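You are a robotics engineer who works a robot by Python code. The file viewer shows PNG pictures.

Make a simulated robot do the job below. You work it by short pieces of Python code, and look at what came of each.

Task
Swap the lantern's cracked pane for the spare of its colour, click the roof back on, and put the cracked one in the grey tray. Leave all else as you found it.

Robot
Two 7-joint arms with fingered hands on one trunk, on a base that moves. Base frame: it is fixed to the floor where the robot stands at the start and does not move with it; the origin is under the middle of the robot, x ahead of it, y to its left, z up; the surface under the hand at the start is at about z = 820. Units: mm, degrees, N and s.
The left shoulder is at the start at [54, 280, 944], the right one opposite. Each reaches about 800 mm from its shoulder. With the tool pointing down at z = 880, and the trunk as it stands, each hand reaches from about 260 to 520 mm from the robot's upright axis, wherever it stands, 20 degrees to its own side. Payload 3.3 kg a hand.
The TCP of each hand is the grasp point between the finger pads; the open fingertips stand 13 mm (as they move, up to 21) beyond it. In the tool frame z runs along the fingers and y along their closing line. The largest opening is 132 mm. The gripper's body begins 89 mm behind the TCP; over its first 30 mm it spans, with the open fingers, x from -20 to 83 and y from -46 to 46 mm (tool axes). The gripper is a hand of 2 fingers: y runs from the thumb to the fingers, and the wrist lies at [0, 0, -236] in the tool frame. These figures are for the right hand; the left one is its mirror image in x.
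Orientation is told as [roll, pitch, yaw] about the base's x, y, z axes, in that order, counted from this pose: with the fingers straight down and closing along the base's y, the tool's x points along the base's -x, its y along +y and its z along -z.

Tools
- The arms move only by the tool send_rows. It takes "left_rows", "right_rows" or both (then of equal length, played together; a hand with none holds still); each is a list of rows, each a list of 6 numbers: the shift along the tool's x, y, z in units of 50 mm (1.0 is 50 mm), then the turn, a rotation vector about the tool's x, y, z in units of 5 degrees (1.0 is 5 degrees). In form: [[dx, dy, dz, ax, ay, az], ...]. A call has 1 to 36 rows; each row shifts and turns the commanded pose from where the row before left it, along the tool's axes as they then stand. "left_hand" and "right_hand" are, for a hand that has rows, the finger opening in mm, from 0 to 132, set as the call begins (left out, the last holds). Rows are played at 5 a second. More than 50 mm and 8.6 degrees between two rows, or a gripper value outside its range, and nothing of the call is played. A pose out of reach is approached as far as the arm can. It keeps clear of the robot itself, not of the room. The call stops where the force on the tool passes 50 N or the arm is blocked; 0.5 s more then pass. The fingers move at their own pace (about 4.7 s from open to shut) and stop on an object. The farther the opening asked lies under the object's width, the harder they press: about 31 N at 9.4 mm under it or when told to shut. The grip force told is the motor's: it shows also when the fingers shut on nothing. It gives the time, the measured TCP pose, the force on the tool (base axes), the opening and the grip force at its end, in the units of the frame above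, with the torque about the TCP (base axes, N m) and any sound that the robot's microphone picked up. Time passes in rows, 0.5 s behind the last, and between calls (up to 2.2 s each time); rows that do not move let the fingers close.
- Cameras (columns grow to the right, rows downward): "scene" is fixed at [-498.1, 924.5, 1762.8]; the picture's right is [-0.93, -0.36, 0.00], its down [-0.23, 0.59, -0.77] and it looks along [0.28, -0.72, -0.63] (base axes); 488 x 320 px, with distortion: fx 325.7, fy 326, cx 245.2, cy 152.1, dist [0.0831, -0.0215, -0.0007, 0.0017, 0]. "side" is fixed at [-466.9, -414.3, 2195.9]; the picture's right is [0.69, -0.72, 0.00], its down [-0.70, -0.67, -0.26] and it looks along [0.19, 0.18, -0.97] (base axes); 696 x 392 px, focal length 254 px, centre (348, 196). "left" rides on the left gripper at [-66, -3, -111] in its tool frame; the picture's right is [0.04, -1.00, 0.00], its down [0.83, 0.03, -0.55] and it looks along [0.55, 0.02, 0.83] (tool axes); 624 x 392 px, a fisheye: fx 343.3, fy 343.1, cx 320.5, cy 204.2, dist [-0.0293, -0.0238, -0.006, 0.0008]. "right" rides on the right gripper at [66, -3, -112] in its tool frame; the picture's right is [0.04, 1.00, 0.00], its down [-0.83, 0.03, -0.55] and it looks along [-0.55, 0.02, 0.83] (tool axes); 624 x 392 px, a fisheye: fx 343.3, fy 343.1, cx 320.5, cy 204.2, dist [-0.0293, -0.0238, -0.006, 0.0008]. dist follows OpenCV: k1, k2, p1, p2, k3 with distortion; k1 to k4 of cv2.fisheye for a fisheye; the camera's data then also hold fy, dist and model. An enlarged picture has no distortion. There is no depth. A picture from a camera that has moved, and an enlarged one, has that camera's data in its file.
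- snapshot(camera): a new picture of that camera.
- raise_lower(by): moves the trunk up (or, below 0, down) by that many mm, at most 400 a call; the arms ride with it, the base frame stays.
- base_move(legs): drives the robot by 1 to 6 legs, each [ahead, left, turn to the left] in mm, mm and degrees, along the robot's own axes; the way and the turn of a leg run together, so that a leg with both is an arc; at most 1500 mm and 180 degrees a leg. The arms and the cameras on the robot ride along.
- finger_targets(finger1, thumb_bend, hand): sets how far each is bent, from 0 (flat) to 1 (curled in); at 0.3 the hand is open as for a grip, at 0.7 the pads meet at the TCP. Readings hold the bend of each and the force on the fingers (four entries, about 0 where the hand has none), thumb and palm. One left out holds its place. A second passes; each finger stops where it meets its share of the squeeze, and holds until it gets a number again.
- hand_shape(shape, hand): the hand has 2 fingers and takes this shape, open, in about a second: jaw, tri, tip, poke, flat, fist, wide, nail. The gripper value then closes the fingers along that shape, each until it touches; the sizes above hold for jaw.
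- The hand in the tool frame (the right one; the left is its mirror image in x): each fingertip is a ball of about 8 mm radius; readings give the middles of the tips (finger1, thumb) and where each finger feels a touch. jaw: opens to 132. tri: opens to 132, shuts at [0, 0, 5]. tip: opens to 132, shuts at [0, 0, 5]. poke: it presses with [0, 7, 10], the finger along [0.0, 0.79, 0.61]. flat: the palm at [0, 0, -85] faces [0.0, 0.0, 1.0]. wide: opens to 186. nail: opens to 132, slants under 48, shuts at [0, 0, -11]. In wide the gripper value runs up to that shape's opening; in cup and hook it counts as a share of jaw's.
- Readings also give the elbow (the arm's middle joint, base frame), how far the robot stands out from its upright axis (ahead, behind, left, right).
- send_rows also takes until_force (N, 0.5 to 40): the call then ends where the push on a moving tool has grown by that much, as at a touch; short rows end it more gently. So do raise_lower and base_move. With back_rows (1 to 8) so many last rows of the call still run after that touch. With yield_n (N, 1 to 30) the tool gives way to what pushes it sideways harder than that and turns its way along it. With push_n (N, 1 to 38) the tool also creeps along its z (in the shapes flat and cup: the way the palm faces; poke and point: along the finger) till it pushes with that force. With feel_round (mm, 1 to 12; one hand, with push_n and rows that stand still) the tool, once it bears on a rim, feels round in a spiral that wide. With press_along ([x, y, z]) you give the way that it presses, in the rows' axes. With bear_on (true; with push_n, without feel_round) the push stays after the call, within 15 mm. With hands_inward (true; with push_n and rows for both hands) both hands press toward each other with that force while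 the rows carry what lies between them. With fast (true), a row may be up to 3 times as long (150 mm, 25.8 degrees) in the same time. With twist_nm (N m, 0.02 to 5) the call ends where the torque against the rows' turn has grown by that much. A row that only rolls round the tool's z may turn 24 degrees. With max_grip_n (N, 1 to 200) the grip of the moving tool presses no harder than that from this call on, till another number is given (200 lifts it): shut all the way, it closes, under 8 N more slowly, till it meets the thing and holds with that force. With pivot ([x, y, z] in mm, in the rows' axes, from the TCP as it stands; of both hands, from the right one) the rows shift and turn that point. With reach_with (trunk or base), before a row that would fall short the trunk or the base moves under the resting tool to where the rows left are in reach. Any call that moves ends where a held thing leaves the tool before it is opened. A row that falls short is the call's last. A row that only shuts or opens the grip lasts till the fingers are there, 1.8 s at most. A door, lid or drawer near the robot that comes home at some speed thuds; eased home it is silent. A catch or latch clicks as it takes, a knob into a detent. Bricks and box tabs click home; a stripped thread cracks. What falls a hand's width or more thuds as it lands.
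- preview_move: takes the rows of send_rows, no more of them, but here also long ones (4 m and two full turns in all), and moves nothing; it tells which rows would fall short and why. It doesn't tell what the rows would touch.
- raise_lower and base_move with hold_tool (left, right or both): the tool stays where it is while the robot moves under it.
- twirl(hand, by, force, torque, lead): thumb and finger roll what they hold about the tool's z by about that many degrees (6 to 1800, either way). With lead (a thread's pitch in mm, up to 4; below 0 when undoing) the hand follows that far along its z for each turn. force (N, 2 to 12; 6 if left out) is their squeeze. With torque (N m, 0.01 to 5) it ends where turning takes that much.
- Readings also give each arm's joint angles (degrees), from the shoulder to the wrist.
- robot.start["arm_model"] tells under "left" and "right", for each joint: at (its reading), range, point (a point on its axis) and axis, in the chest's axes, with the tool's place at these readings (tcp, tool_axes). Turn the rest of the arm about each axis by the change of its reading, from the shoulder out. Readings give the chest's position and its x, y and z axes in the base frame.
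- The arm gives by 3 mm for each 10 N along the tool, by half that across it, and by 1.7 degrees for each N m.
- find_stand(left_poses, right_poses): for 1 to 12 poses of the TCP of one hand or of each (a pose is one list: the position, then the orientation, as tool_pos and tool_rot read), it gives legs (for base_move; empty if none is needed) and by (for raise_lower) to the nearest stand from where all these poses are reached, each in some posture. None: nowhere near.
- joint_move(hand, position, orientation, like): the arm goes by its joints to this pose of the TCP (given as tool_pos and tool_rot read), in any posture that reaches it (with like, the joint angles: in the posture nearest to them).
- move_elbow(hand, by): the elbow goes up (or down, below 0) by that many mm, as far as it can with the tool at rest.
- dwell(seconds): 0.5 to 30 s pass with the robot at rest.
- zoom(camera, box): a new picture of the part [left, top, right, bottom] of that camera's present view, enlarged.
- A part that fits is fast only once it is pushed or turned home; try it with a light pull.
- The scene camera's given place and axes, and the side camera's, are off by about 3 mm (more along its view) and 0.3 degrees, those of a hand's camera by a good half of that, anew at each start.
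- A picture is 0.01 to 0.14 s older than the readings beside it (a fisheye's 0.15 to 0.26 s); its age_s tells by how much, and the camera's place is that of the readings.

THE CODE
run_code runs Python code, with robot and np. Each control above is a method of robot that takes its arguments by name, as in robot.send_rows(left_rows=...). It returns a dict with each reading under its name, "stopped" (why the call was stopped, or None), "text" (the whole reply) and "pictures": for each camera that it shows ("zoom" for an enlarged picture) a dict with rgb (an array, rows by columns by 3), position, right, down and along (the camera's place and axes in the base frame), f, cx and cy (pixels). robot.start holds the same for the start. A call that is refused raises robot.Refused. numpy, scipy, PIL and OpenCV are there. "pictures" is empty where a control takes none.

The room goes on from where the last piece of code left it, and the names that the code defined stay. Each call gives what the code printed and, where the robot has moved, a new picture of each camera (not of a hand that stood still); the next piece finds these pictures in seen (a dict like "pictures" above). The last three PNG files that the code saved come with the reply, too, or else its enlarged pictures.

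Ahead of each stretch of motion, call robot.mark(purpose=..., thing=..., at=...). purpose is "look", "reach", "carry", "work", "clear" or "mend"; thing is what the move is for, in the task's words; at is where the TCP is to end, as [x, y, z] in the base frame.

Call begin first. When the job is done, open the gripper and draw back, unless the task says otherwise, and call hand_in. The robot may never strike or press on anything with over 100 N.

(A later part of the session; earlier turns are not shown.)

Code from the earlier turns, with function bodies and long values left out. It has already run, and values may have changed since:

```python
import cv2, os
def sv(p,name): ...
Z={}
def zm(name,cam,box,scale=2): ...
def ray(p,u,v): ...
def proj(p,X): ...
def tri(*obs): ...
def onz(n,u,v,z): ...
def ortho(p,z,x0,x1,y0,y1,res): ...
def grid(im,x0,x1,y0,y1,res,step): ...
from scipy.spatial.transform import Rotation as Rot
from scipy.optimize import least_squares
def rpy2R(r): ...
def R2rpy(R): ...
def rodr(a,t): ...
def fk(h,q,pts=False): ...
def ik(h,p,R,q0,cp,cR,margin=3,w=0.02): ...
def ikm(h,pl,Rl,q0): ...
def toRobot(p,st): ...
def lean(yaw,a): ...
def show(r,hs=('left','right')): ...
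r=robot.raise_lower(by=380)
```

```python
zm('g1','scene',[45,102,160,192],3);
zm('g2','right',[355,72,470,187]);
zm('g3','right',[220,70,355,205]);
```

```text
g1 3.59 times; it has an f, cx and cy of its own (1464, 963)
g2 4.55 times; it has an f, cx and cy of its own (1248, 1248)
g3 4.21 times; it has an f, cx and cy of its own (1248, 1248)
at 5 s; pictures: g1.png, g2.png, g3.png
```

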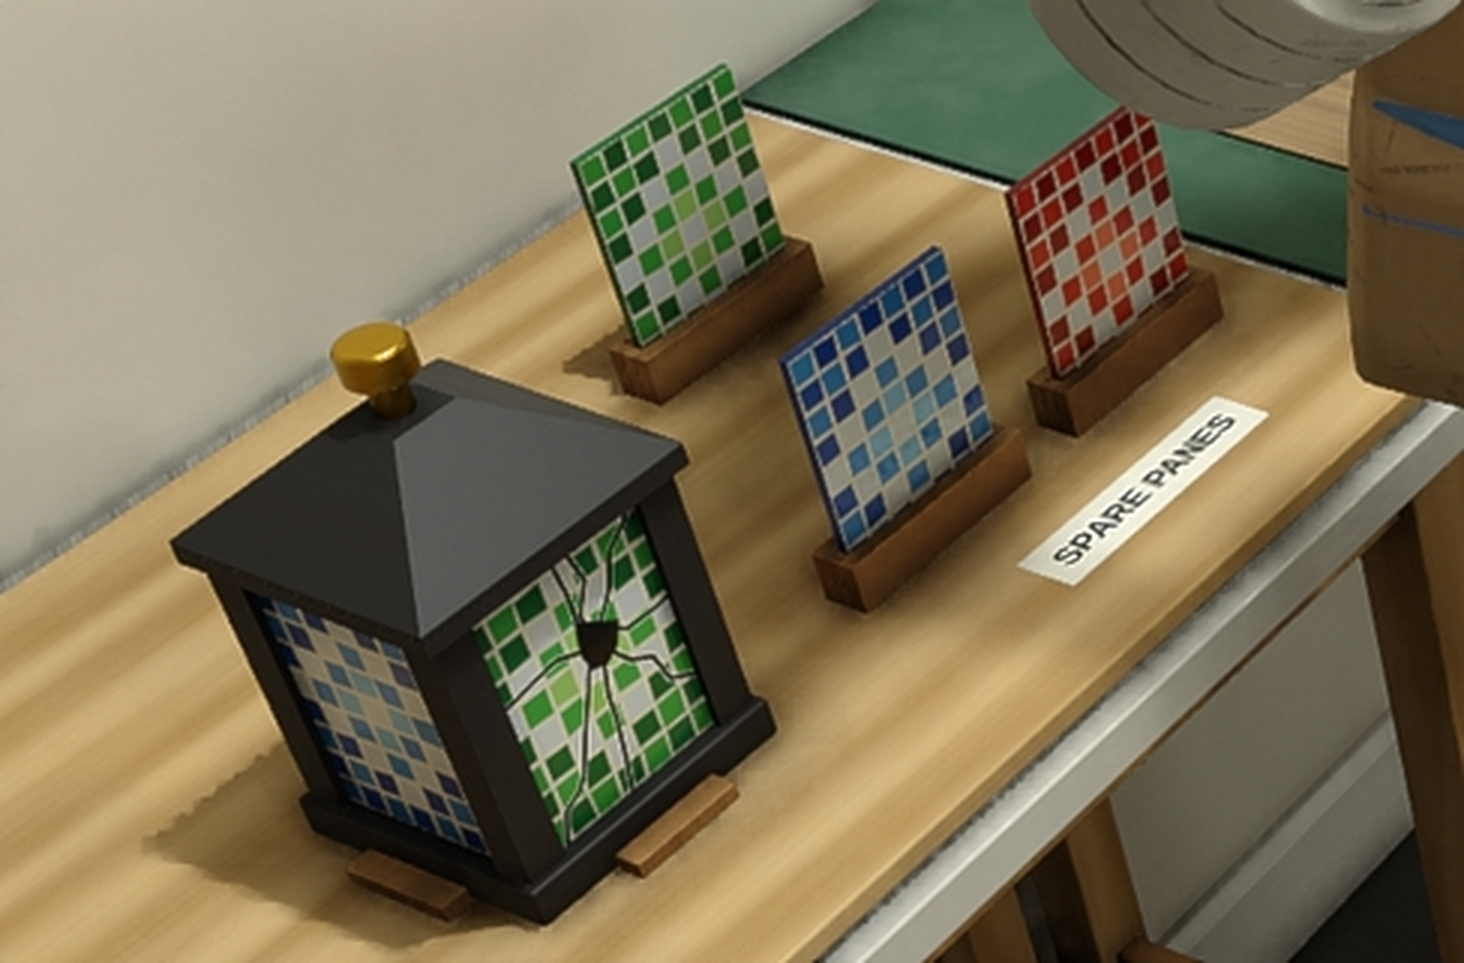

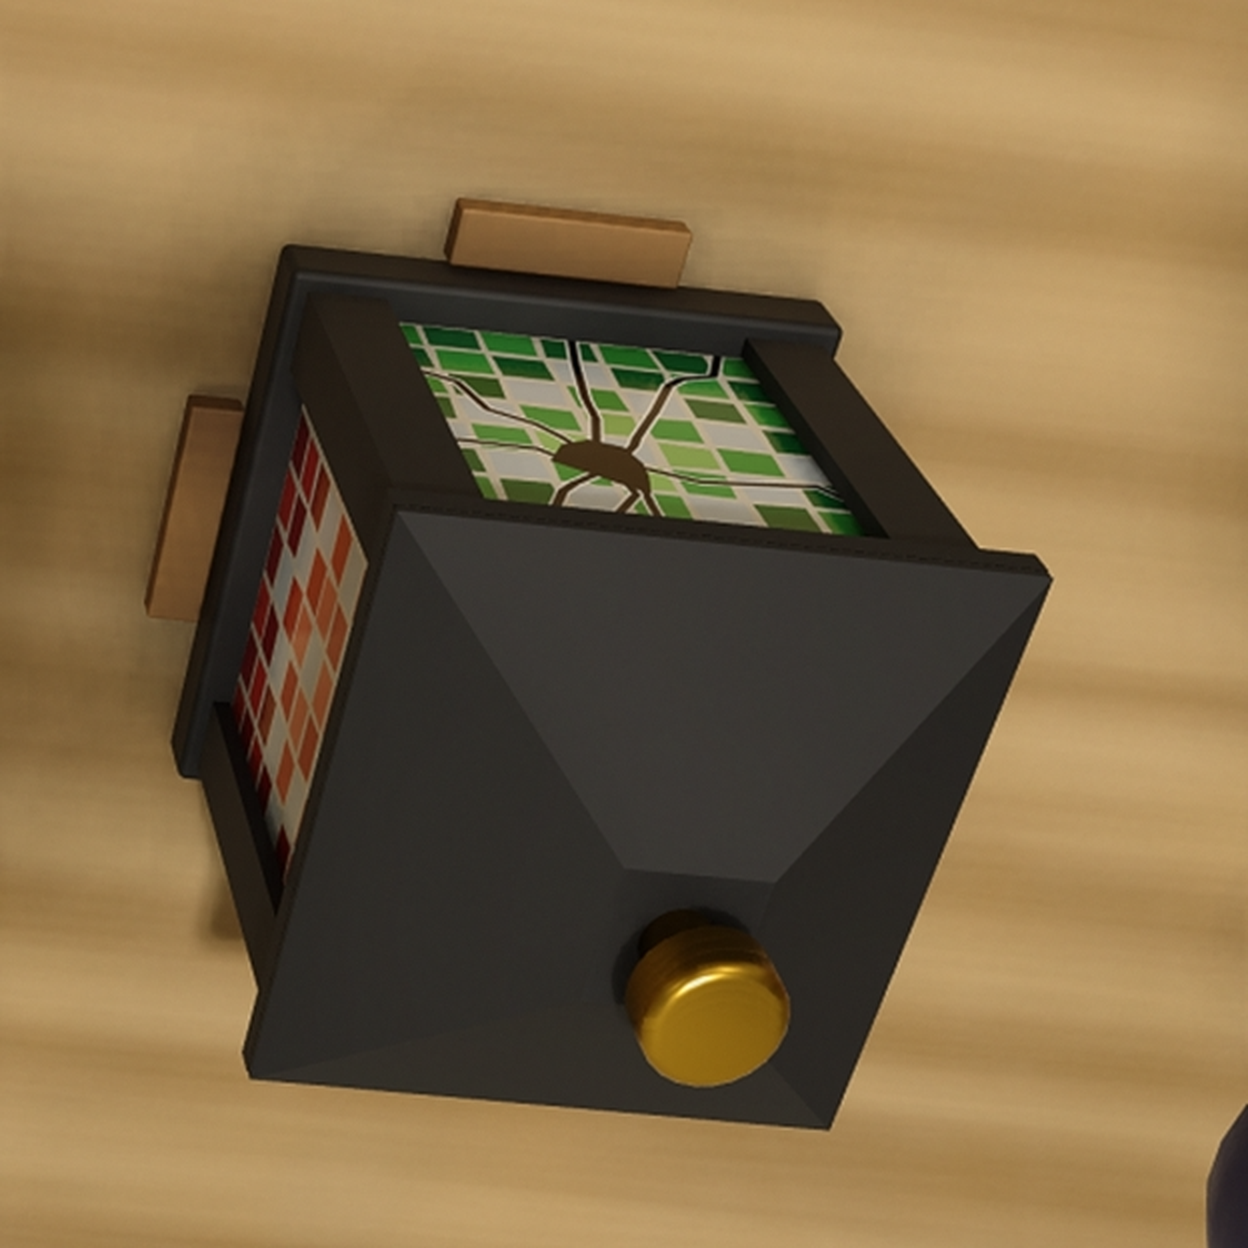

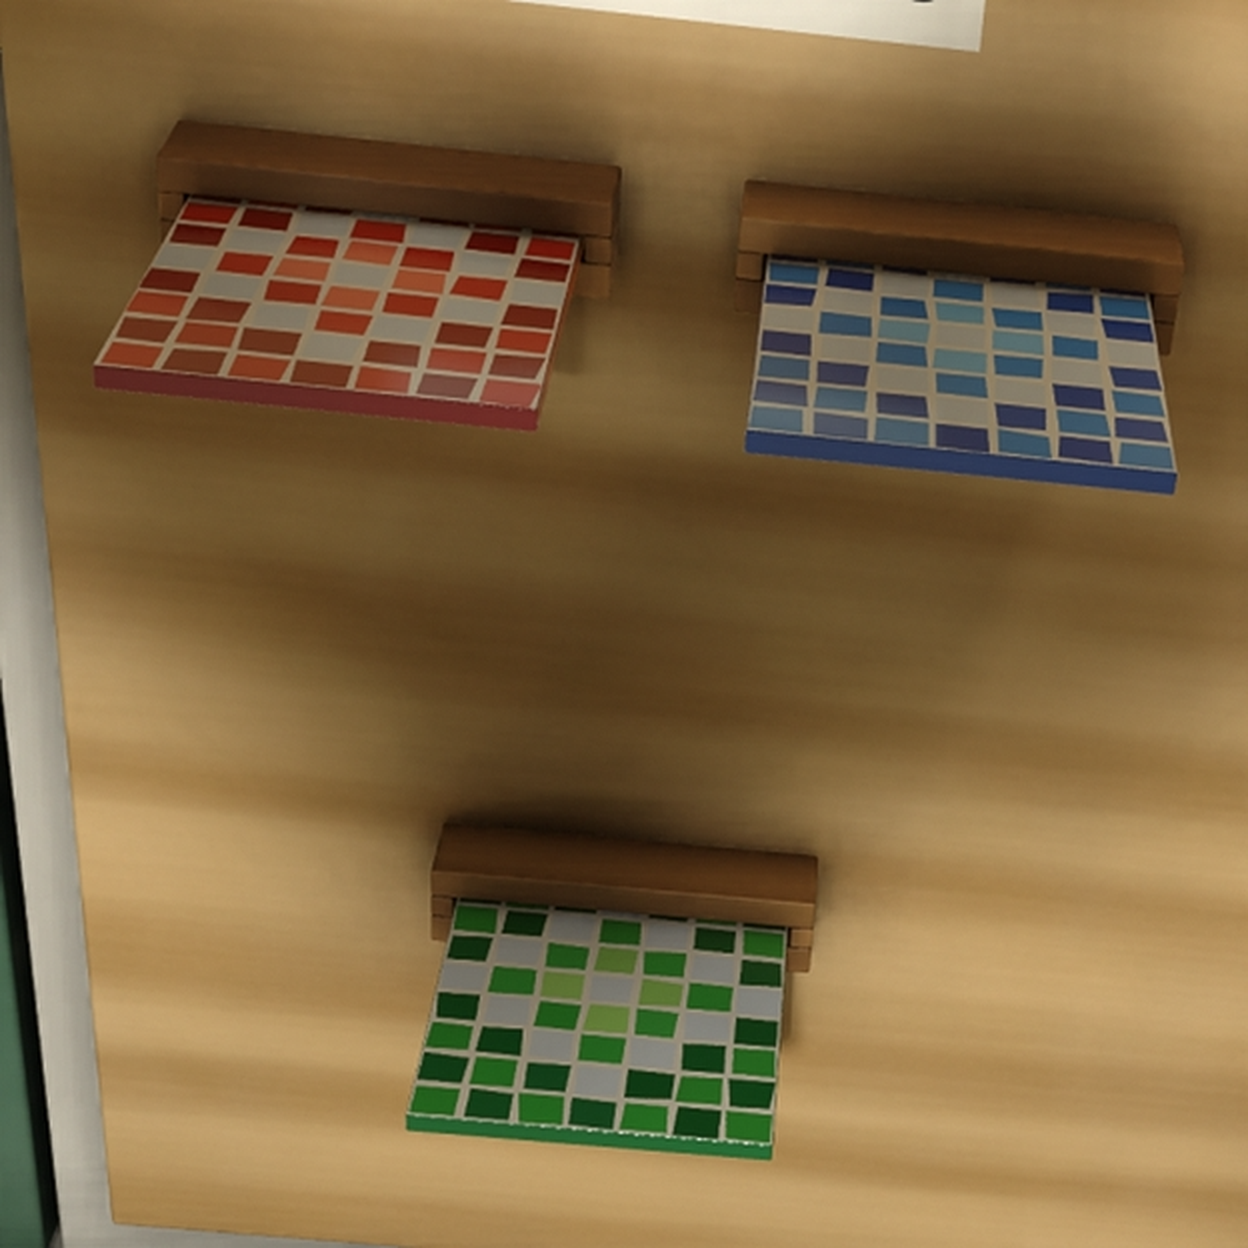

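```python
CAM={}
for k in ['a1','c2','d1','e1','f3','g1']: CAM[k]=('scene',None)
for k in ['a2','a3','c1','d2','f2']: CAM[k]=('side',None)
for k in ['b1','b2','e2','f1']: CAM[k]=('right','R0')
for k in ['b3','c3','e3']: CAM[k]=('left','L0')
for k in ['g2','g3']: CAM[k]=('right','R1')
OBS={
'roofFL':[('a1',390,360),('a2',495,272),('b3',455,1076),('g2',1052,579)],
'roofFLb':[('a1',399,382),('a2',494,291),('b3',418,1073),('g2',1035,554)],
'roofFR':[('f3',144,179),('a2',688,446),('g2',397,512)],
'roofBR':[('a1',411,80),('g2',250,1078)],
'roofBL':[('g1',170,541),('a2',696,115),('g2',830,1130)],
'topFL':[('a1',364,162),('g2',776,882)],
'topFR':[('a1',427,119),('g2',623,868)],
'knob':[('a1',342,65),('a2',711,152),('g2',712,1025)],
'gTL':[('g1',577,163),('f2',628,125),('b2',780,1053),('g3',772,1145)],
'gTR':[('g1',727,64),('f2',898,358),('b2',461,1040),('g3',407,1114)],
'gHbR':[('f2',747,715),('f1',338,179),('g3',443,824),('g1',823,286)],
'gHbL':[('f3',103,103),('f1',1121,229),('g3',817,856)],
'gHtR':[('f2',773,659),('f1',288,346),('g3',432,871),('g1',808,242)],
'gHtL':[('f2',479,405),('f1',1110,395),('g3',814,903),('g1',646,361)],
'bTL':[('g1',787,359),('b2',1167,658),('g3',1176,473)],
'bTR':[('g1',942,247),('b2',732,631),('g3',747,431)],
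'rTL':[('g1',1013,192),('b2',517,617),('g3',538,409)],
'lab1':[('b2',959,156),('b3',753,1104),('g1',1018,567),('g3',980,51)],
'lab2':[('b2',974,53),('b3',696,1186),('g1',1074,586)],
'lab3':[('b2',441,3),('b3',1011,1194),('g1',1270,413)],
'lab4':[('b2',453,111),('b3',1087,1114),('g1',1216,396)],
'boardFL':[('c1',377,366),('c2',330,418),('c3',772,951)],
'boardBR':[('a3',1242,577),('b2',321,868),('g3',114,1221)],
'cleatFL':[('a1',607,587),('a2',512,560),('b3',236,1085),('g2',692,235)],
}
def corr(p,*xs):
    q=dict(p); C=np.stack([p['right'],p['down'],p['along']],1).astype(float); o=np.array(p['position'],float)
    for x in xs:
        o=o+C@x[:3]; C=C@cv2.Rodrigues(np.radians(np.array(x[3:],float)))[0]
    q['position']=o; q['right'],q['down'],q['along']=C.T
    return q
COR={}
def BA(verbose=True,extra=None):
    global PT
    used=sorted({o[0] for v in OBS.values() for o in v})
    keys=['scene','side','left','right']+sorted({CAM[k][1] for k in used if CAM[k][1]})
    sig={'scene':[2,2,4,.2,.2,.2],'side':[2,2,4,.2,.2,.2],'left':[1.2,1.2,2,.12,.12,.12],'right':[1.2,1.2,2,.12,.12,.12]}
    S=np.array([sig.get(k,[.3,.3,.3,.05,.05,.05]) for k in keys]); names=list(OBS)
    x0=np.r_[np.zeros(S.size),np.concatenate([tri(*OBS[n])[0] for n in names])]
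    def f(x,det=False):
        c=dict(zip(keys,x[:S.size].reshape(-1,6)*S)); P=dict(zip(names,x[S.size:].reshape(-1,3)))
        Q={k:corr(Z[k],*[c[j] for j in CAM[k] if j]) for k in used}
        res=[x[:S.size]]
        for n in names:
            rr=[(proj(Q[k],P[n])[0]-[u,v]) for k,u,v in OBS[n]]
            if det: print(n,P[n].round(1),[round(float(np.linalg.norm(a)),1) for a in rr])
            res+= [a/1.5 for a in rr]
        if extra: res.append(extra(P))
        return np.concatenate(res)
    s=least_squares(f,x0,loss='soft_l1')
    COR.update(dict(zip(keys,s.x[:S.size].reshape(-1,6)*S))); PT=dict(zip(names,s.x[S.size:].reshape(-1,3)))
    if verbose:
        f(s.x,True)
        for k in keys: print(k,COR[k])
def C(k): return corr(Z[k],*[COR[j] for j in CAM[k] if j in COR])
BA()
```

```text
roofFL [414.1 307.7 976.4] [1.7, 2.1, 0.6, 0.2]
roofFLb [413.8 307.5 967. ] [1.7, 3.3, 0.7, 1.7]
roofFR [405.8 185.6 976.8] [0.9, 2.6, 0.9]
roofBR [527.4 177.6 976.9] [1.6, 0.8]
roofBL [535.1 299.2 977.6] [0.7, 0.7, 0.4]
topFL [ 457.3  257.6 1014.6] [0.1, 0.1]
topFR [ 455.8  229.4 1014.1] [0.1, 0.1]
knob [ 470.6  242.1 1042.8] [1.3, 5.5, 0.5]
gTL [605.4  25.4 954. ] [0.9, 1.5, 1.0, 0.7]
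gTR [599.4 -62.4 954.2] [1.9, 0.7, 0.5, 0.5]
gHbR [591.  -68.9 833.3] [4.7, 0.8, 1.2, 0.4]
gHbL [596.4  32.5 834.1] [0.9, 0.5, 1.1]
gHtR [590.3 -68.8 858.3] [1.5, 0.3, 0.6, 2.7]
gHtL [596.2  32.5 858.5] [0.6, 0.2, 0.7, 0.6]
bTL [428.7 107.5 954.9] [2.2, 0.8, 0.4]
bTR [423.2  19.7 954.8] [1.2, 0.7, 0.3]
rTL [419.7 -22.3 955.6] [1.2, 0.7, 0.4]
lab1 [383.3  66.5 832.7] [1.0, 0.3, 0.7, 0.3]
lab2 [353.4  68.4 833.2] [0.4, 0.4, 0.3]
lab3 [345.  -62.8 833.3] [0.6, 0.6, 0.5]
lab4 [374.7 -64.8 832.9] [1.0, 0.6, 0.2]
boardFL [344.2 591.1 831.1] [0.5, 0.3, 0.2]
boardBR [ 733.3 -177.8  833.6] [0.5, 0.5, 0.2]
cleatFL [399.  271.6 841.1] [4.4, 2.6, 0.7, 0.3]
scene [  0.34   0.23 -10.     0.12   0.14  -0.16]
side [  0.05   1.31 -11.88  -0.07   0.14  -0.07]
left [ 0.67  0.02 -1.42  0.03  0.04 -0.02]
right [ 0.83 -0.27  6.33  0.09  0.05  0.1 ]
L0 [ 0.04  0.   -0.03  0.01  0.01 -0.  ]
R0 [ 0.03  0.08 -0.07 -0.02  0.    0.  ]
R1 [ 0.02 -0.1   0.12  0.03  0.    0.01]
at 5 s; pictures: none, as the robot has not moved
```

```python
robot.mark(purpose='reach',thing="lantern's roof",at=[330,350,1414])
r=robot.base_move(legs=[[10,190,0],[80,82,6]]); print(r['text'])
```

```text
time_s: 8.1
left_tool_pos: [409.5, 741.6, 1389.2]
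left_tool_rot: [0.0, -0.1, 5.4]
left_contact_force: [0.5, 0.2, 0.1]
left_wrist_torque: [0.01, 0.0, -0.02]
left_gripper_width: 131.9
left_finger_force: 0.1
left_shape: jaw
left_bend: [0.3, 0.3]
left_finger forces: [0.0, 0.0, 0.0, 0.0, 0.0, 0.1]
left_fingertips: [[-0.3, 74.7, 5.1], [0.2, -74.7, 5.1]]
left_joint angles: [145.1, -3.4, 139.7, 57.0, -77.0, 114.9, 161.0]
left_elbow: [264.7, 578.3, 1553.8]
right_tool_pos: [332.4, 349.8, 1415.1]
right_tool_rot: [0.2, -5.6, 5.1]
right_contact_force: [-0.2, 0.2, -0.1]
right_wrist_torque: [-0.02, -0.01, -0.01]
right_gripper_width: 132.1
right_finger_force: 0.1
right_shape: jaw
right_bend: [0.3, 0.3]
right_finger forces: [0.0, 0.0, 0.1, 0.0, 0.0, 0.1]
right_fingertips: [[-0.4, 74.0, 5.1], [0.1, -74.2, 5.3]]
right_joint angles: [157.0, -18.4, -124.6, 50.2, 59.4, 106.1, -155.3]
right_elbow: [244.2, 122.8, 1567.9]
trunk travel left (down, up): [-607.0, 153.0]
robot x, y, heading: [84.0, 278.4, 5.1]
stands out: [455.0, 292.0, 517.0, 344.0]
chest position: [91.7, 278.0, 1325.5]
chest axes: [[0.9957, 0.0921, -0.0071], [-0.0921, 0.9957, -0.0013], [0.007, 0.0019, 1.0]]
at 8 s; pictures: scene, right, left, side
```

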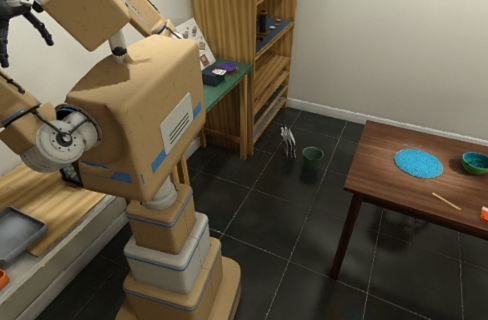

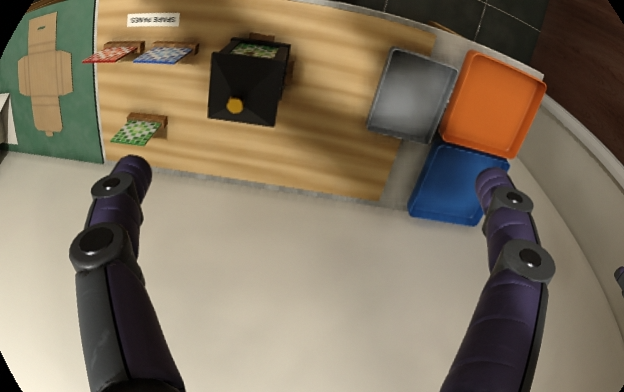

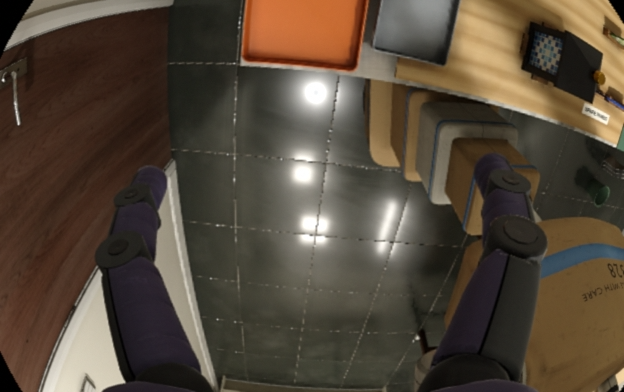

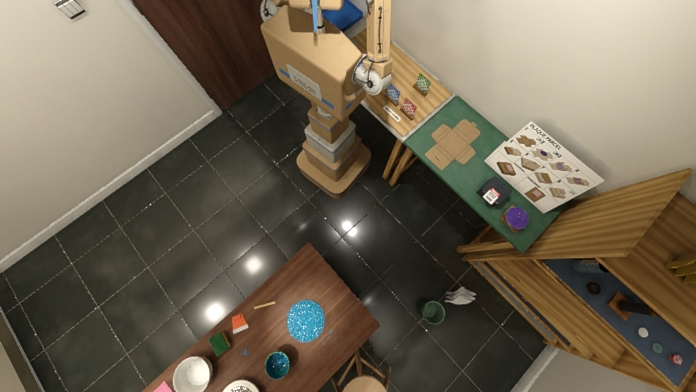

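```python
last=r
zm('h1','right',[195,25,305,135]); CAM['h1']=('right','R2')
zm('h2','right',[355,35,470,150]); CAM['h2']=('right','R2')
zm('h3','left',[510,10,620,125]); CAM['h3']=('left','L2')
from scipy.spatial.transform import Slerp
def pose(h,r=None):
    r=r or last
    return np.array(r[h+'_tool_pos'],float),rpy2R(r[h+'_tool_rot'])
def rows_from(ps):
    out=[]
    for (p0,Ra),(p1,Rb) in zip(ps[:-1],ps[1:]):
        out.append([float(v) for v in np.r_[Ra.T@(p1-p0)/50,np.degrees(Rot.from_matrix(Ra.T@Rb).as_rotvec())/5]])
    return out
def ease(n,k=0.6):
    t=np.linspace(0,1,n+1); return (1-k)*t+k*(1-np.cos(np.pi*t))/2
def line(a,b,n,k=0.6):
    s=np.clip(ease(n,k),0,1); sl=Slerp([0,1],Rot.from_matrix([a[1],b[1]]))
    return [(np.array(a[0])*(1-t)+np.array(b[0])*t,sl(t).as_matrix()) for t in s]
def bez(a,ctrl,b,n,k=0.6,rs=(0,1)):
    from math import comb
    P=np.array([a[0]]+list(ctrl)+[b[0]],float); m=len(P)-1
    tt=np.linspace(0,1,400); B=sum(comb(m,i)*(tt**i*(1-tt)**(m-i))[:,None]*P[i] for i in range(m+1))
    L=np.r_[0,np.cumsum(np.linalg.norm(np.diff(B,axis=0),axis=1))]; L/=L[-1]
    s=np.clip(ease(n,k),0,1); sl=Slerp([0,1],Rot.from_matrix([a[1],b[1]]))
    return [(np.array([np.interp(t,L,B[:,j]) for j in range(3)]),sl(np.clip((t-rs[0])/(rs[1]-rs[0]),0,1)).as_matrix()) for t in s]
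YW=86.15
Rv=rpy2R([0,0,YW])
rr=rows_from(line(pose('right'),(np.array([470.6,242.5,1085]),Rv),20))
Rl=rpy2R([0,25,YW])
lr=rows_from(line(pose('left'),(np.array([425,440,1030]),Rl),20))
pv=robot.preview_move(right_rows=rr,left_rows=lr); print(pv['text'])
```

```text
h1 4.37 times; it has an f, cx and cy of its own (1248, 1248)
h2 4.19 times; it has an f, cx and cy of its own (1248, 1248)
h3 0.97 times; it has an f, cx and cy of its own (1248, 1248)
left hand would fall short: row 3, 4, 5, 6, 7, 8, 9, 10, 11, 12, 13, 14, 15, 16, 17, 18, 19, 20 (row 3: joint 5, 6 at its end (1 is at the shoulder); short by 18.0 mm and 3.0 degrees; another posture of the arm reaches the last pose; with reach_with the robot looks for a place from which the rows are in reach)
right hand would fall short: row 4, 5, 6, 7, 8, 9, 10, 11, 12, 13, 14, 15, 16, 17, 18, 19, 20 (row 4: the arm would meet the robot's body; short by 8.0 mm and 2.0 degrees; another posture of the arm reaches the last pose; with reach_with the robot looks for a place from which the rows are in reach)
left fingertips at the last pose, as now bent (base frame): [[350.0, 443.0, 1026.0], [499.0, 433.0, 1026.0]]
right fingertips at the last pose, as now bent (base frame): [[396.0, 246.0, 1081.0], [544.0, 236.0, 1081.0]]
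at 8 s; pictures: scene, side, h1.png, h2.png, h3.png
```

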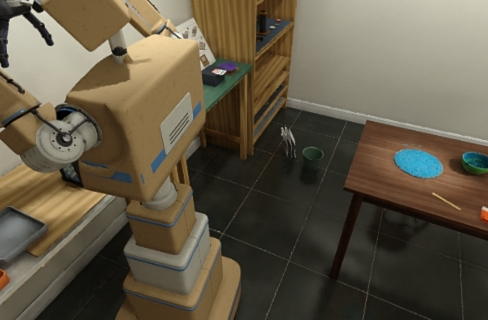

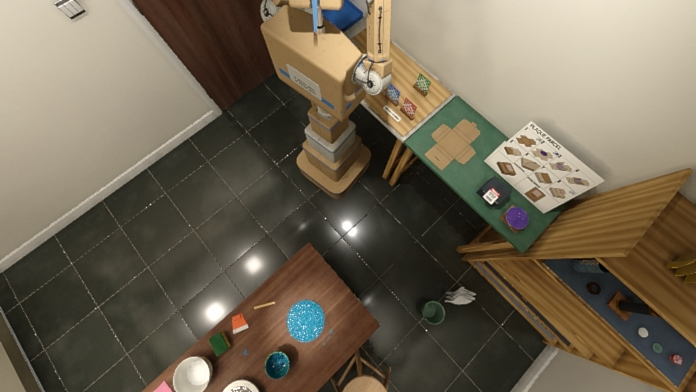

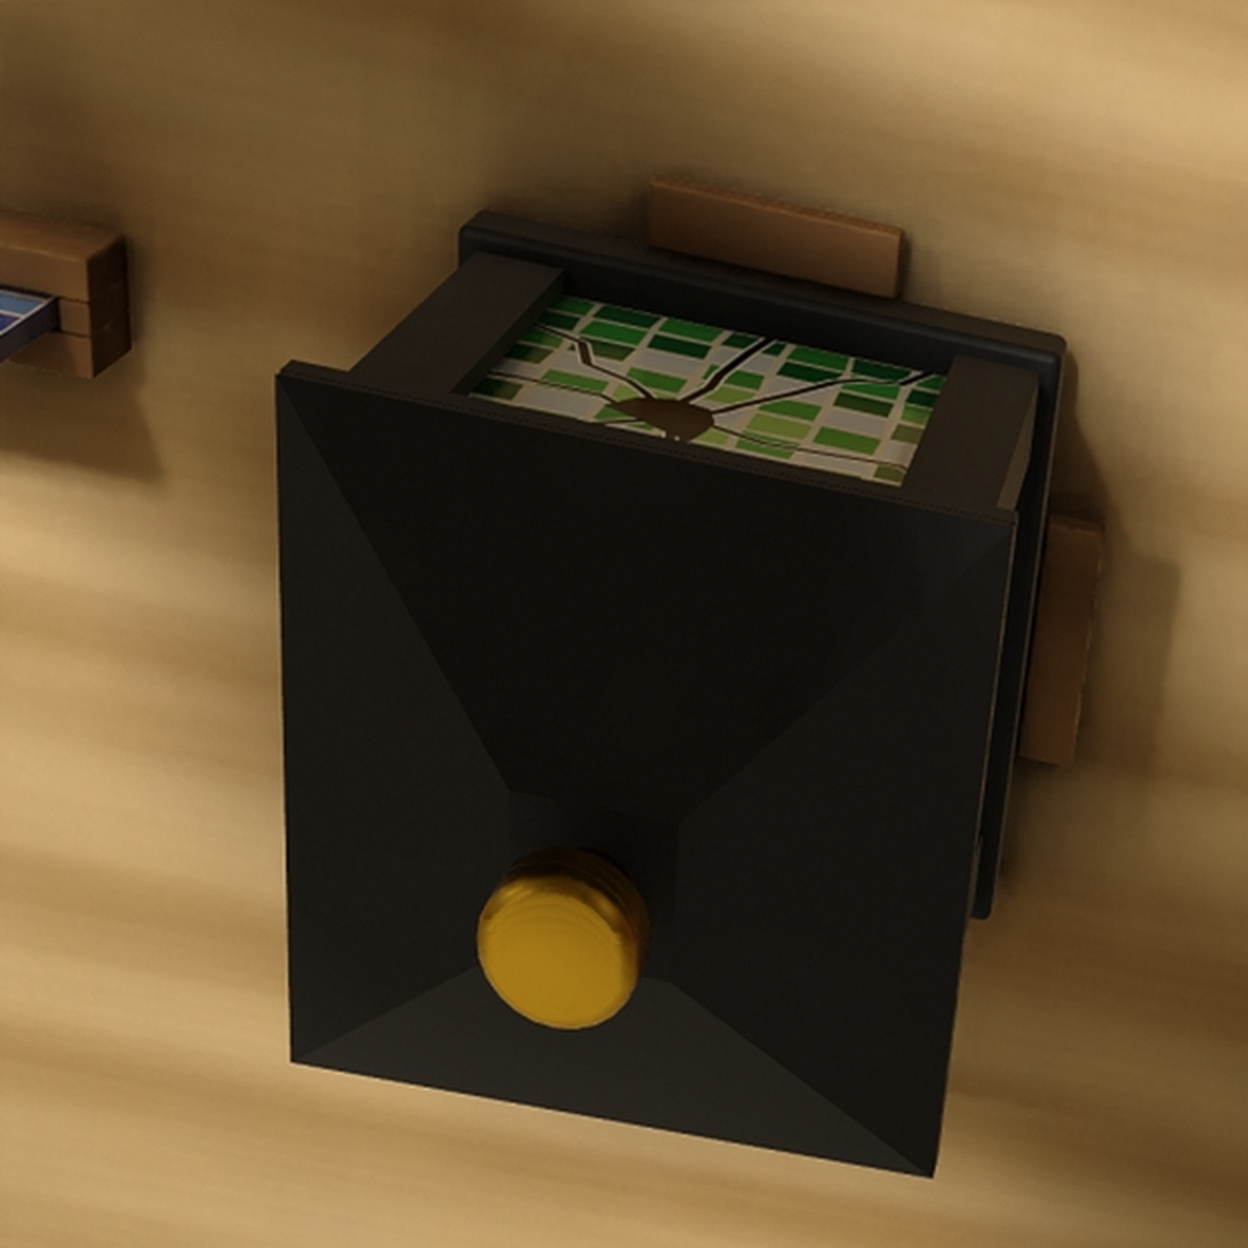

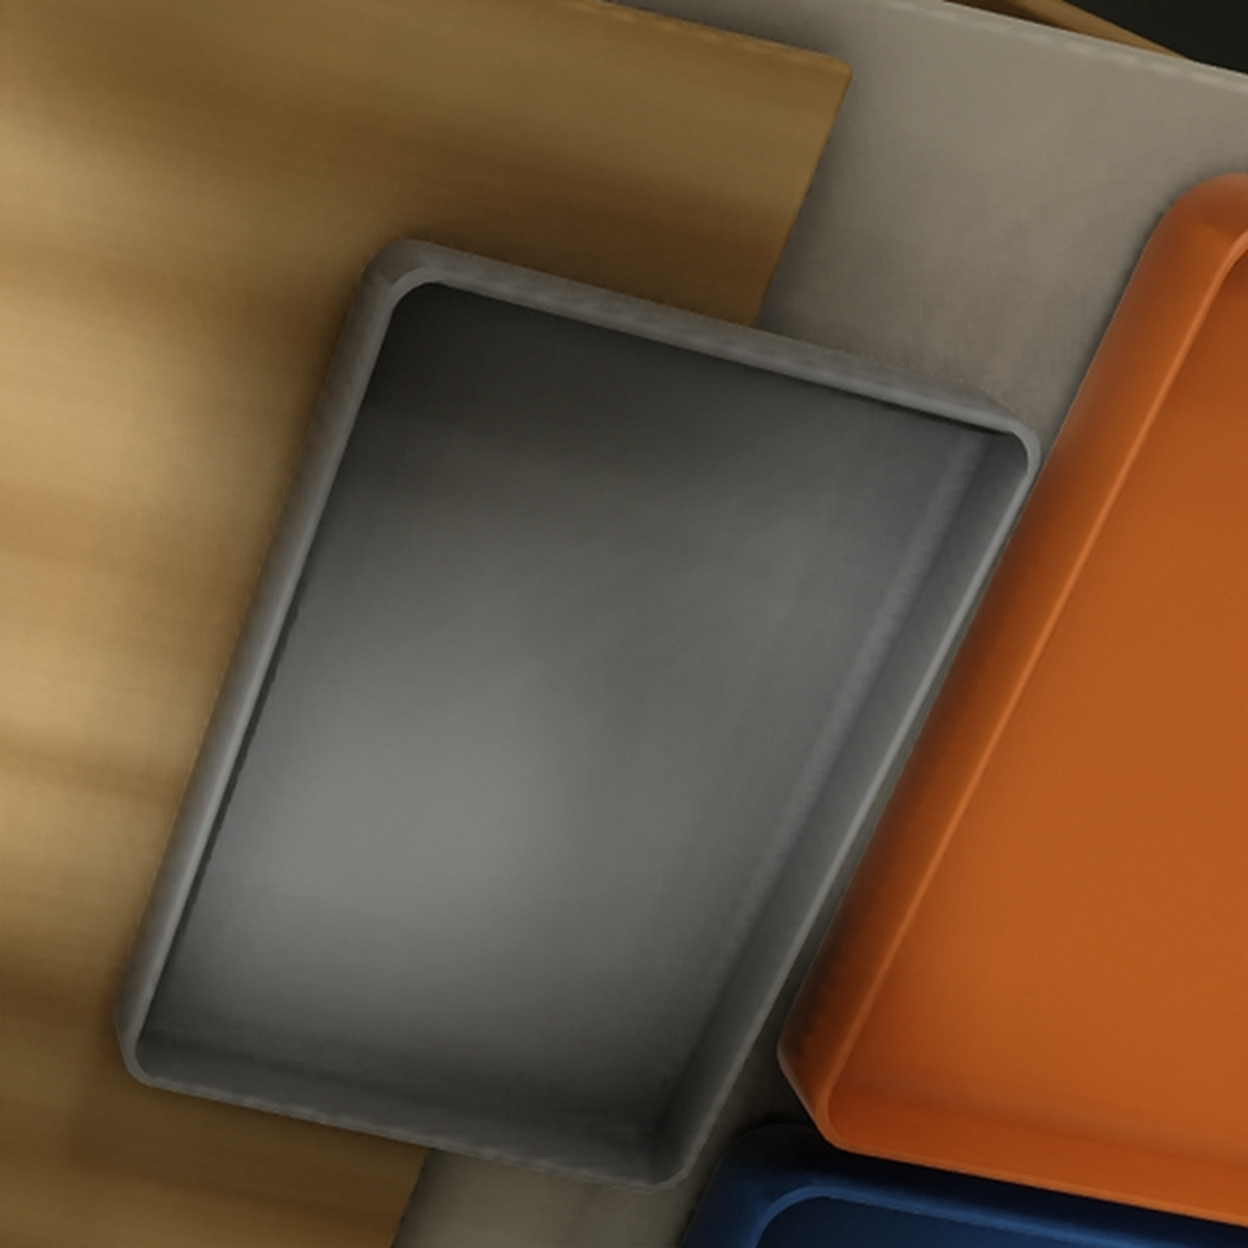

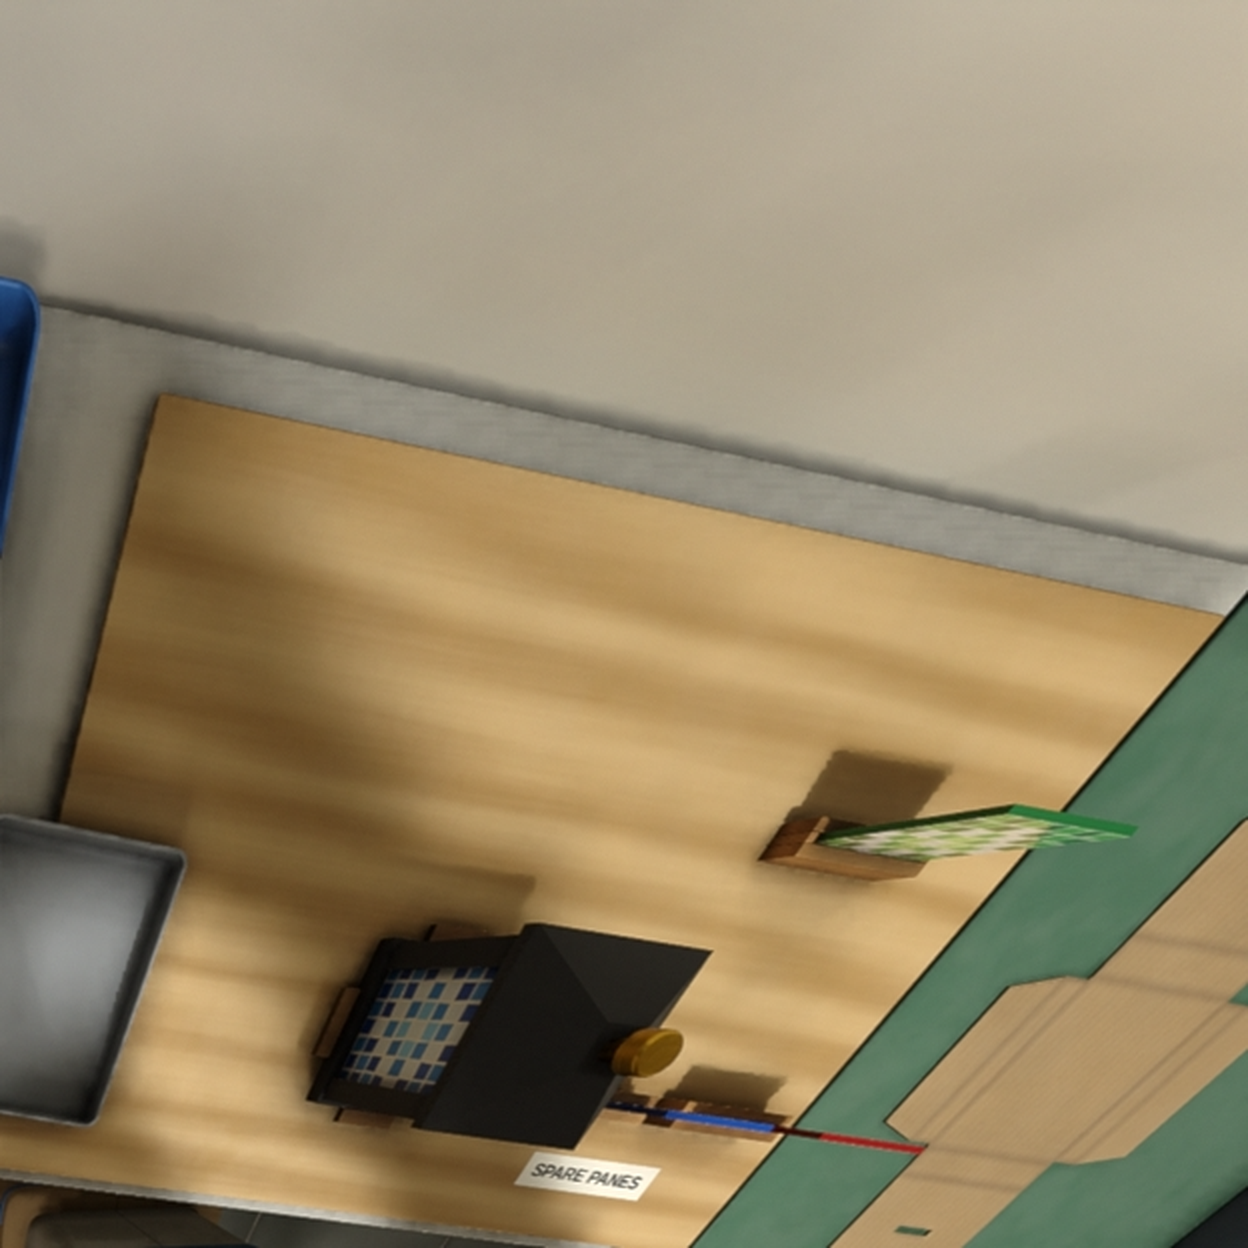

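```python
OBS['roofFL']+= [('h1',1016,524)]
OBS['roofFR']+= [('h1',276,375),('h3',575,1149)]
OBS['roofBR']+= [('h1',291,1061),('h3',713,951)]
OBS['roofBL']+= [('h1',933,1178)]
OBS['knob']+=[('h1',558,959)]
OBS['cleatFL']+=[('h1',902,234)]
OBS['boardFL']+=[('h2',852,68)]
OBS['lab1']+=[('h3',533,1152)];OBS['lab2']+=[('h3',515,1185)];OBS['lab3']+=[('h3',641,1201)];OBS['lab4']+=[('h3',662,1168)]
BA()
def chest(r=None):
    r=r or last; return np.array(r['chest position']),np.array(r['chest axes']).T
def ikw(h,p,R,q0=[110,0,-118,80,-60,25,0]):
    cp,cR=chest(); return ikm(h,cR.T@(np.array(p)-cp),cR.T@R,q0)
def jpath(h,q1,n,target):
    cp,cR=chest(); q0=np.array(last[h+'_joint angles']); out=[]
    for t in ease(n):
        a,b=fk(h,q0*(1-t)+q1*t); out.append((cR@a+cp,Rot.from_matrix(cR@b).as_matrix()))
    p0,Ra=pose(h); d0=p0-out[0][0]; d1=target[0]-out[-1][0]
    w0=Rot.from_matrix(Ra@out[0][1].T).as_rotvec(); w1=Rot.from_matrix(target[1]@out[-1][1].T).as_rotvec()
    return [(p+d0*(1-t)+d1*t,Rot.from_rotvec(w0*(1-t)+w1*t).as_matrix()@R) for (p,R),t in zip(out,ease(n))]
TR=(np.array([470.6,242.5,1085]),Rv); TL=(np.array([430,450,1040]),Rl)
qr=ikw('right',*TR); ql=ikw('left',*TL); print(qr,ql)
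pr=jpath('right',qr[0],24,TR); pl=jpath('left',ql[0],24,TL)
for a,b in list(zip(pr,pl))[::3]: print(a[0],a[1][:,2],'|',b[0],b[1][:,2])
pv=robot.preview_move(right_rows=rows_from(pr),left_rows=rows_from(pl)); print(pv['text'])
```

```text
roofFL [414.7 307.4 975.6] [1.9, 1.7, 0.8, 1.3, 4.7]
roofFLb [414.4 307.3 966.1] [2.3, 2.8, 0.4, 0.9]
roofFR [406.6 185.7 975.8] [2.1, 3.1, 0.9, 1.3, 2.2]
roofBR [527.7 177.7 976.1] [1.5, 1.0, 0.6, 0.7]
roofBL [535.7 299.1 976.7] [0.5, 0.4, 0.7, 0.7]
topFL [ 458.   257.6 1013.5] [0.2, 0.1]
topFR [ 456.5  229.4 1013. ] [0.1, 0.0]
knob [ 471.6  242.  1041.6] [2.0, 5.4, 1.3, 2.3]
gTL [606.   26.  952.4] [1.4, 1.7, 1.4, 0.8]
gTR [600.1 -61.6 952.4] [1.7, 0.7, 0.4, 0.4]
gHbR [591.7 -67.9 832. ] [4.2, 0.7, 1.4, 0.4]
gHbL [597.1  33.2 832.8] [0.5, 0.4, 0.8]
gHtR [591.  -67.8 856.8] [1.7, 0.3, 0.6, 2.7]
gHtL [596.8  33.2 857.2] [0.6, 0.2, 0.6, 0.7]
bTL [429.8 108.  952.9] [3.2, 1.0, 0.8]
bTR [424.3  20.4 952.8] [0.8, 0.4, 0.4]
rTL [420.9 -21.5 953.5] [2.1, 0.9, 0.6]
lab1 [384.4  67.2 831.3] [1.4, 0.2, 0.6, 0.3, 2.4]
lab2 [354.6  69.  831.9] [0.1, 0.1, 0.6, 1.0]
lab3 [346.3 -61.7 831.8] [0.8, 0.6, 0.7, 2.6]
lab4 [376.1 -63.8 831.1] [0.8, 0.5, 0.7, 1.1]
boardFL [344.2 592.1 832.4] [1.8, 1.9, 1.0, 1.1]
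boardBR [ 733.6 -176.7  832.1] [0.8, 1.0, 0.4]
cleatFL [400.  272.1 839.8] [4.6, 2.5, 2.0, 1.0, 2.3]
scene [ 0.05 -0.54 -5.99  0.01  0.06 -0.08]
side [ 0.62  1.34 -7.09  0.01  0.12 -0.03]
left [ 0.76 -0.08 -2.05  0.03 -0.11 -0.23]
right [ 1.29 -0.75  9.68 -0.    0.1   0.13]
L0 [ 0.08 -0.01 -0.07  0.01  0.01 -0.02]
L2 [-0.04  0.01  0.03 -0.   -0.03  0.  ]
R0 [-0.02  0.15 -0.29 -0.02 -0.01  0.01]
R1 [-0.15 -0.16 -0.01  0.13 -0.02  0.  ]
R2 [ 0.31 -0.03  0.57 -0.03  0.07  0.01]
(array([ 119.99,   -2.15, -119.31,   90.89,  -59.06,   29.33,   12.48]), np.float64(0.0030226347690692997), np.float64(20.849698790983332)) (array([ 102.86,   36.85, -111.04,  109.15,  -51.22,   16.27,  -23.65]), np.float64(0.00010004022174706645), np.float64(32.77928269366074))
[ 332.4  349.8 1415.1] [ 0.1   0.01 -1.  ] | [ 409.5  741.6 1389.2] [ 0.  0. -1.]
[ 323.49  363.11 1399.83] [-0.05  0.06 -1.  ] | [ 318.53  832.53 1398.47] [-0.2   0.17 -0.96]
[ 320.18  386.78 1378.91] [-0.23  0.15 -0.96] | [ 145.1   883.97 1461.71] [-0.59  0.23 -0.78]
[ 336.62  413.62 1347.77] [-0.34  0.29 -0.89] | [ -13.04  776.66 1595.08] [-0.91 -0.07 -0.4 ]
[ 375.14  424.47 1295.57] [-0.33  0.39 -0.86] | [  19.4   526.95 1698.18] [-0.79 -0.61 -0.11]
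[ 418.73  401.51 1224.27] [-0.23  0.39 -0.89] | [ 233.42  324.01 1624.76] [-0.32 -0.93 -0.19]
[ 449.41  348.   1155.31] [-0.12  0.28 -0.95] | [ 419.01  290.64 1396.29] [ 0.   -0.86 -0.51]
[ 464.58  287.19 1108.21] [-0.05  0.12 -0.99] | [ 463.85  367.99 1170.52] [ 0.05 -0.62 -0.79]
[ 470.6  242.5 1085. ] [ 0. -0. -1.] | [ 430.  450. 1040.] [-0.03 -0.42 -0.91]
left hand would fall short: row 17, 18, 19, 20, 21 (row 17: the arm would meet the other arm; short by 30.0 mm and 3.0 degrees; another posture of the arm reaches the last pose; with reach_with the robot looks for a place from which the rows are in reach)
left fingertips at the last pose, as now bent (base frame): [[356.0, 453.0, 1036.0], [504.0, 443.0, 1036.0]]
right fingertips at the last pose, as now bent (base frame): [[396.0, 246.0, 1080.0], [544.0, 236.0, 1080.0]]
at 8 s; pictures: scene, side
```

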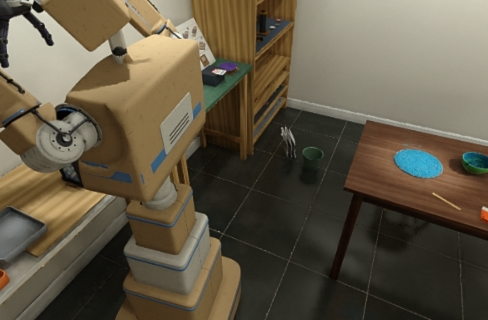

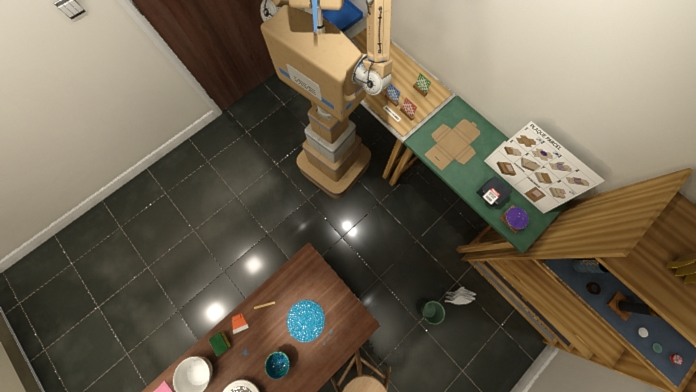

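```python
TL=(np.array([432,470,1050]),Rl); ql=ikw('left',*TL); print(ql)
robot.mark(purpose='reach',thing="cracked pane",at=[float(v) for v in TL[0]])
try:
    last=robot.joint_move(hand='left',position=[float(v) for v in TL[0]],orientation=[0,25,YW],like=[float(v) for v in ql[0]]); print(last['text'])
except robot.Refused as e: print('refused',e)
```

```text
(array([ 105.01,   39.74, -111.82,  108.96,  -52.32,   18.97,  -26.1 ]), np.float64(9.121966978804172e-05), np.float64(31.676294748923354))
time_s: 15.1
left_tool_pos: [431.8, 470.5, 1049.7]
left_tool_rot: [0.2, 25.3, 86.3]
left_contact_force: [-0.3, 1.3, 0.1]
left_wrist_torque: [0.0, 0.02, -0.05]
left_gripper_width: 131.9
left_finger_force: 0.0
left_shape: jaw
left_bend: [0.3, 0.3]
left_finger forces: [0.1, 0.1, 0.0, 0.0, 0.0, 0.0]
left_fingertips: [[-0.3, 74.7, 5.1], [0.2, -74.3, 5.7]]
left_joint angles: [105.7, 40.0, -111.7, 109.9, -52.2, 19.0, -25.2]
left_elbow: [299.0, 746.3, 1380.8]
right_tool_pos: [334.3, 349.5, 1415.0]
right_tool_rot: [0.1, -5.5, 5.2]
right_contact_force: [0.1, 0.0, -0.8]
right_wrist_torque: [0.02, 0.02, 0.03]
right_gripper_width: 132.1
right_finger_force: 0.1
right_shape: jaw
right_bend: [0.3, 0.3]
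right_finger forces: [0.0, 0.1, 0.0, 0.0, 0.0, 0.1]
right_fingertips: [[-0.4, 74.0, 5.1], [0.1, -74.2, 5.3]]
right_joint angles: [156.7, -18.5, -124.1, 49.5, 58.6, 106.9, -155.8]
right_elbow: [242.8, 123.2, 1563.0]
trunk travel left (down, up): [-607.0, 153.0]
robot x, y, heading: [83.9, 278.2, 5.1]
stands out: [447.0, 292.0, 518.0, 344.0]
chest position: [92.0, 277.4, 1323.8]
chest axes: [[0.9957, 0.0921, -0.0077], [-0.0921, 0.9957, -0.0017], [0.0075, 0.0024, 1.0]]
at 15 s; pictures: scene, left, side
```

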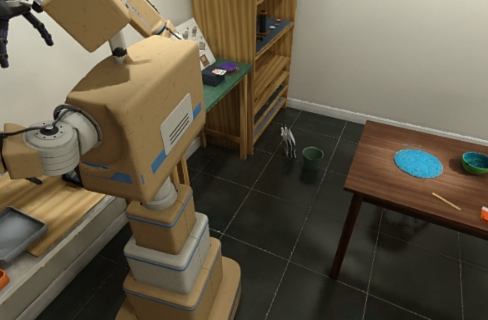

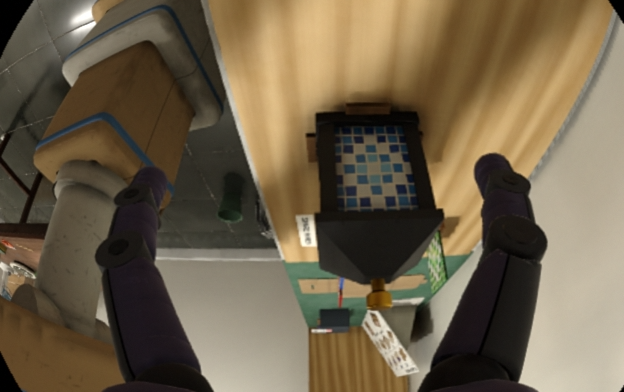

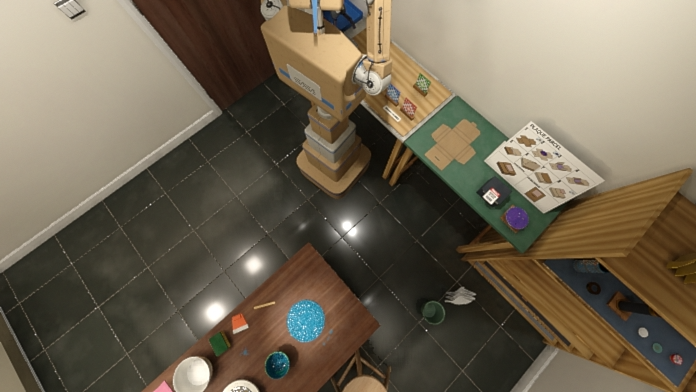

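```python
zm('i1','left',[275,95,485,320]); CAM['i1']=('left','L3')
zm('i2','left',[310,195,450,320]); CAM['i2']=('left','L3')
TR=(np.array([471,242.5,1080]),Rv); qr=ikw('right',*TR)
pr=jpath('right',qr[0],20,TR)
pv=robot.preview_move(right_rows=rows_from(pr)); print(pv['text'])
st=line(pose('right'),TR,20)
for w in (0.6,0.4,0.2):
    pm=[(a[0]*w+b[0]*(1-w),Slerp([0,1],Rot.from_matrix([b[1],a[1]]))(w).as_matrix()) for a,b in zip(pr,st)]
    pv=robot.preview_move(right_rows=rows_from(pm)); print(w,pv['text'])
```

```text
i1 2.41 times; it has an f, cx and cy of its own (1248, 1248)
i2 4.04 times; it has an f, cx and cy of its own (1248, 1248)
every row is in reach
right fingertips at the last pose, as now bent (base frame): [[395.0, 247.0, 1076.0], [543.0, 237.0, 1076.0]]
0.6 right hand would fall short: row 7, 8, 9, 10 (row 7: the arm would meet the robot's body; short by 7.0 mm and 4.0 degrees; another posture of the arm reaches the last pose; with reach_with the robot looks for a place from which the rows are in reach)
right fingertips at the last pose, as now bent (base frame): [[395.0, 247.0, 1075.0], [543.0, 237.0, 1076.0]]
0.4 right hand would fall short: row 7, 8, 9, 10, 11, 12, 13, 14, 15, 16, 17, 18, 19, 20 (row 7: the arm would meet the robot's body; short by 19.0 mm and 5.0 degrees; another posture of the arm reaches the last pose; with reach_with the robot looks for a place from which the rows are in reach)
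right fingertips at the last pose, as now bent (base frame): [[395.0, 247.0, 1075.0], [543.0, 237.0, 1076.0]]
0.2 right hand would fall short: row 5, 6, 7, 8, 9, 10, 11, 12, 13, 14, 15, 16, 17, 18, 19, 20 (row 5: the arm would meet the robot's body; short by 9.0 mm and 1.0 degrees; another posture of the arm reaches the last pose; with reach_with the robot looks for a place from which the rows are in reach)
right fingertips at the last pose, as now bent (base frame): [[395.0, 247.0, 1075.0], [542.0, 237.0, 1075.0]]
at 15 s; pictures: scene, side, i1.png, i2.png
```

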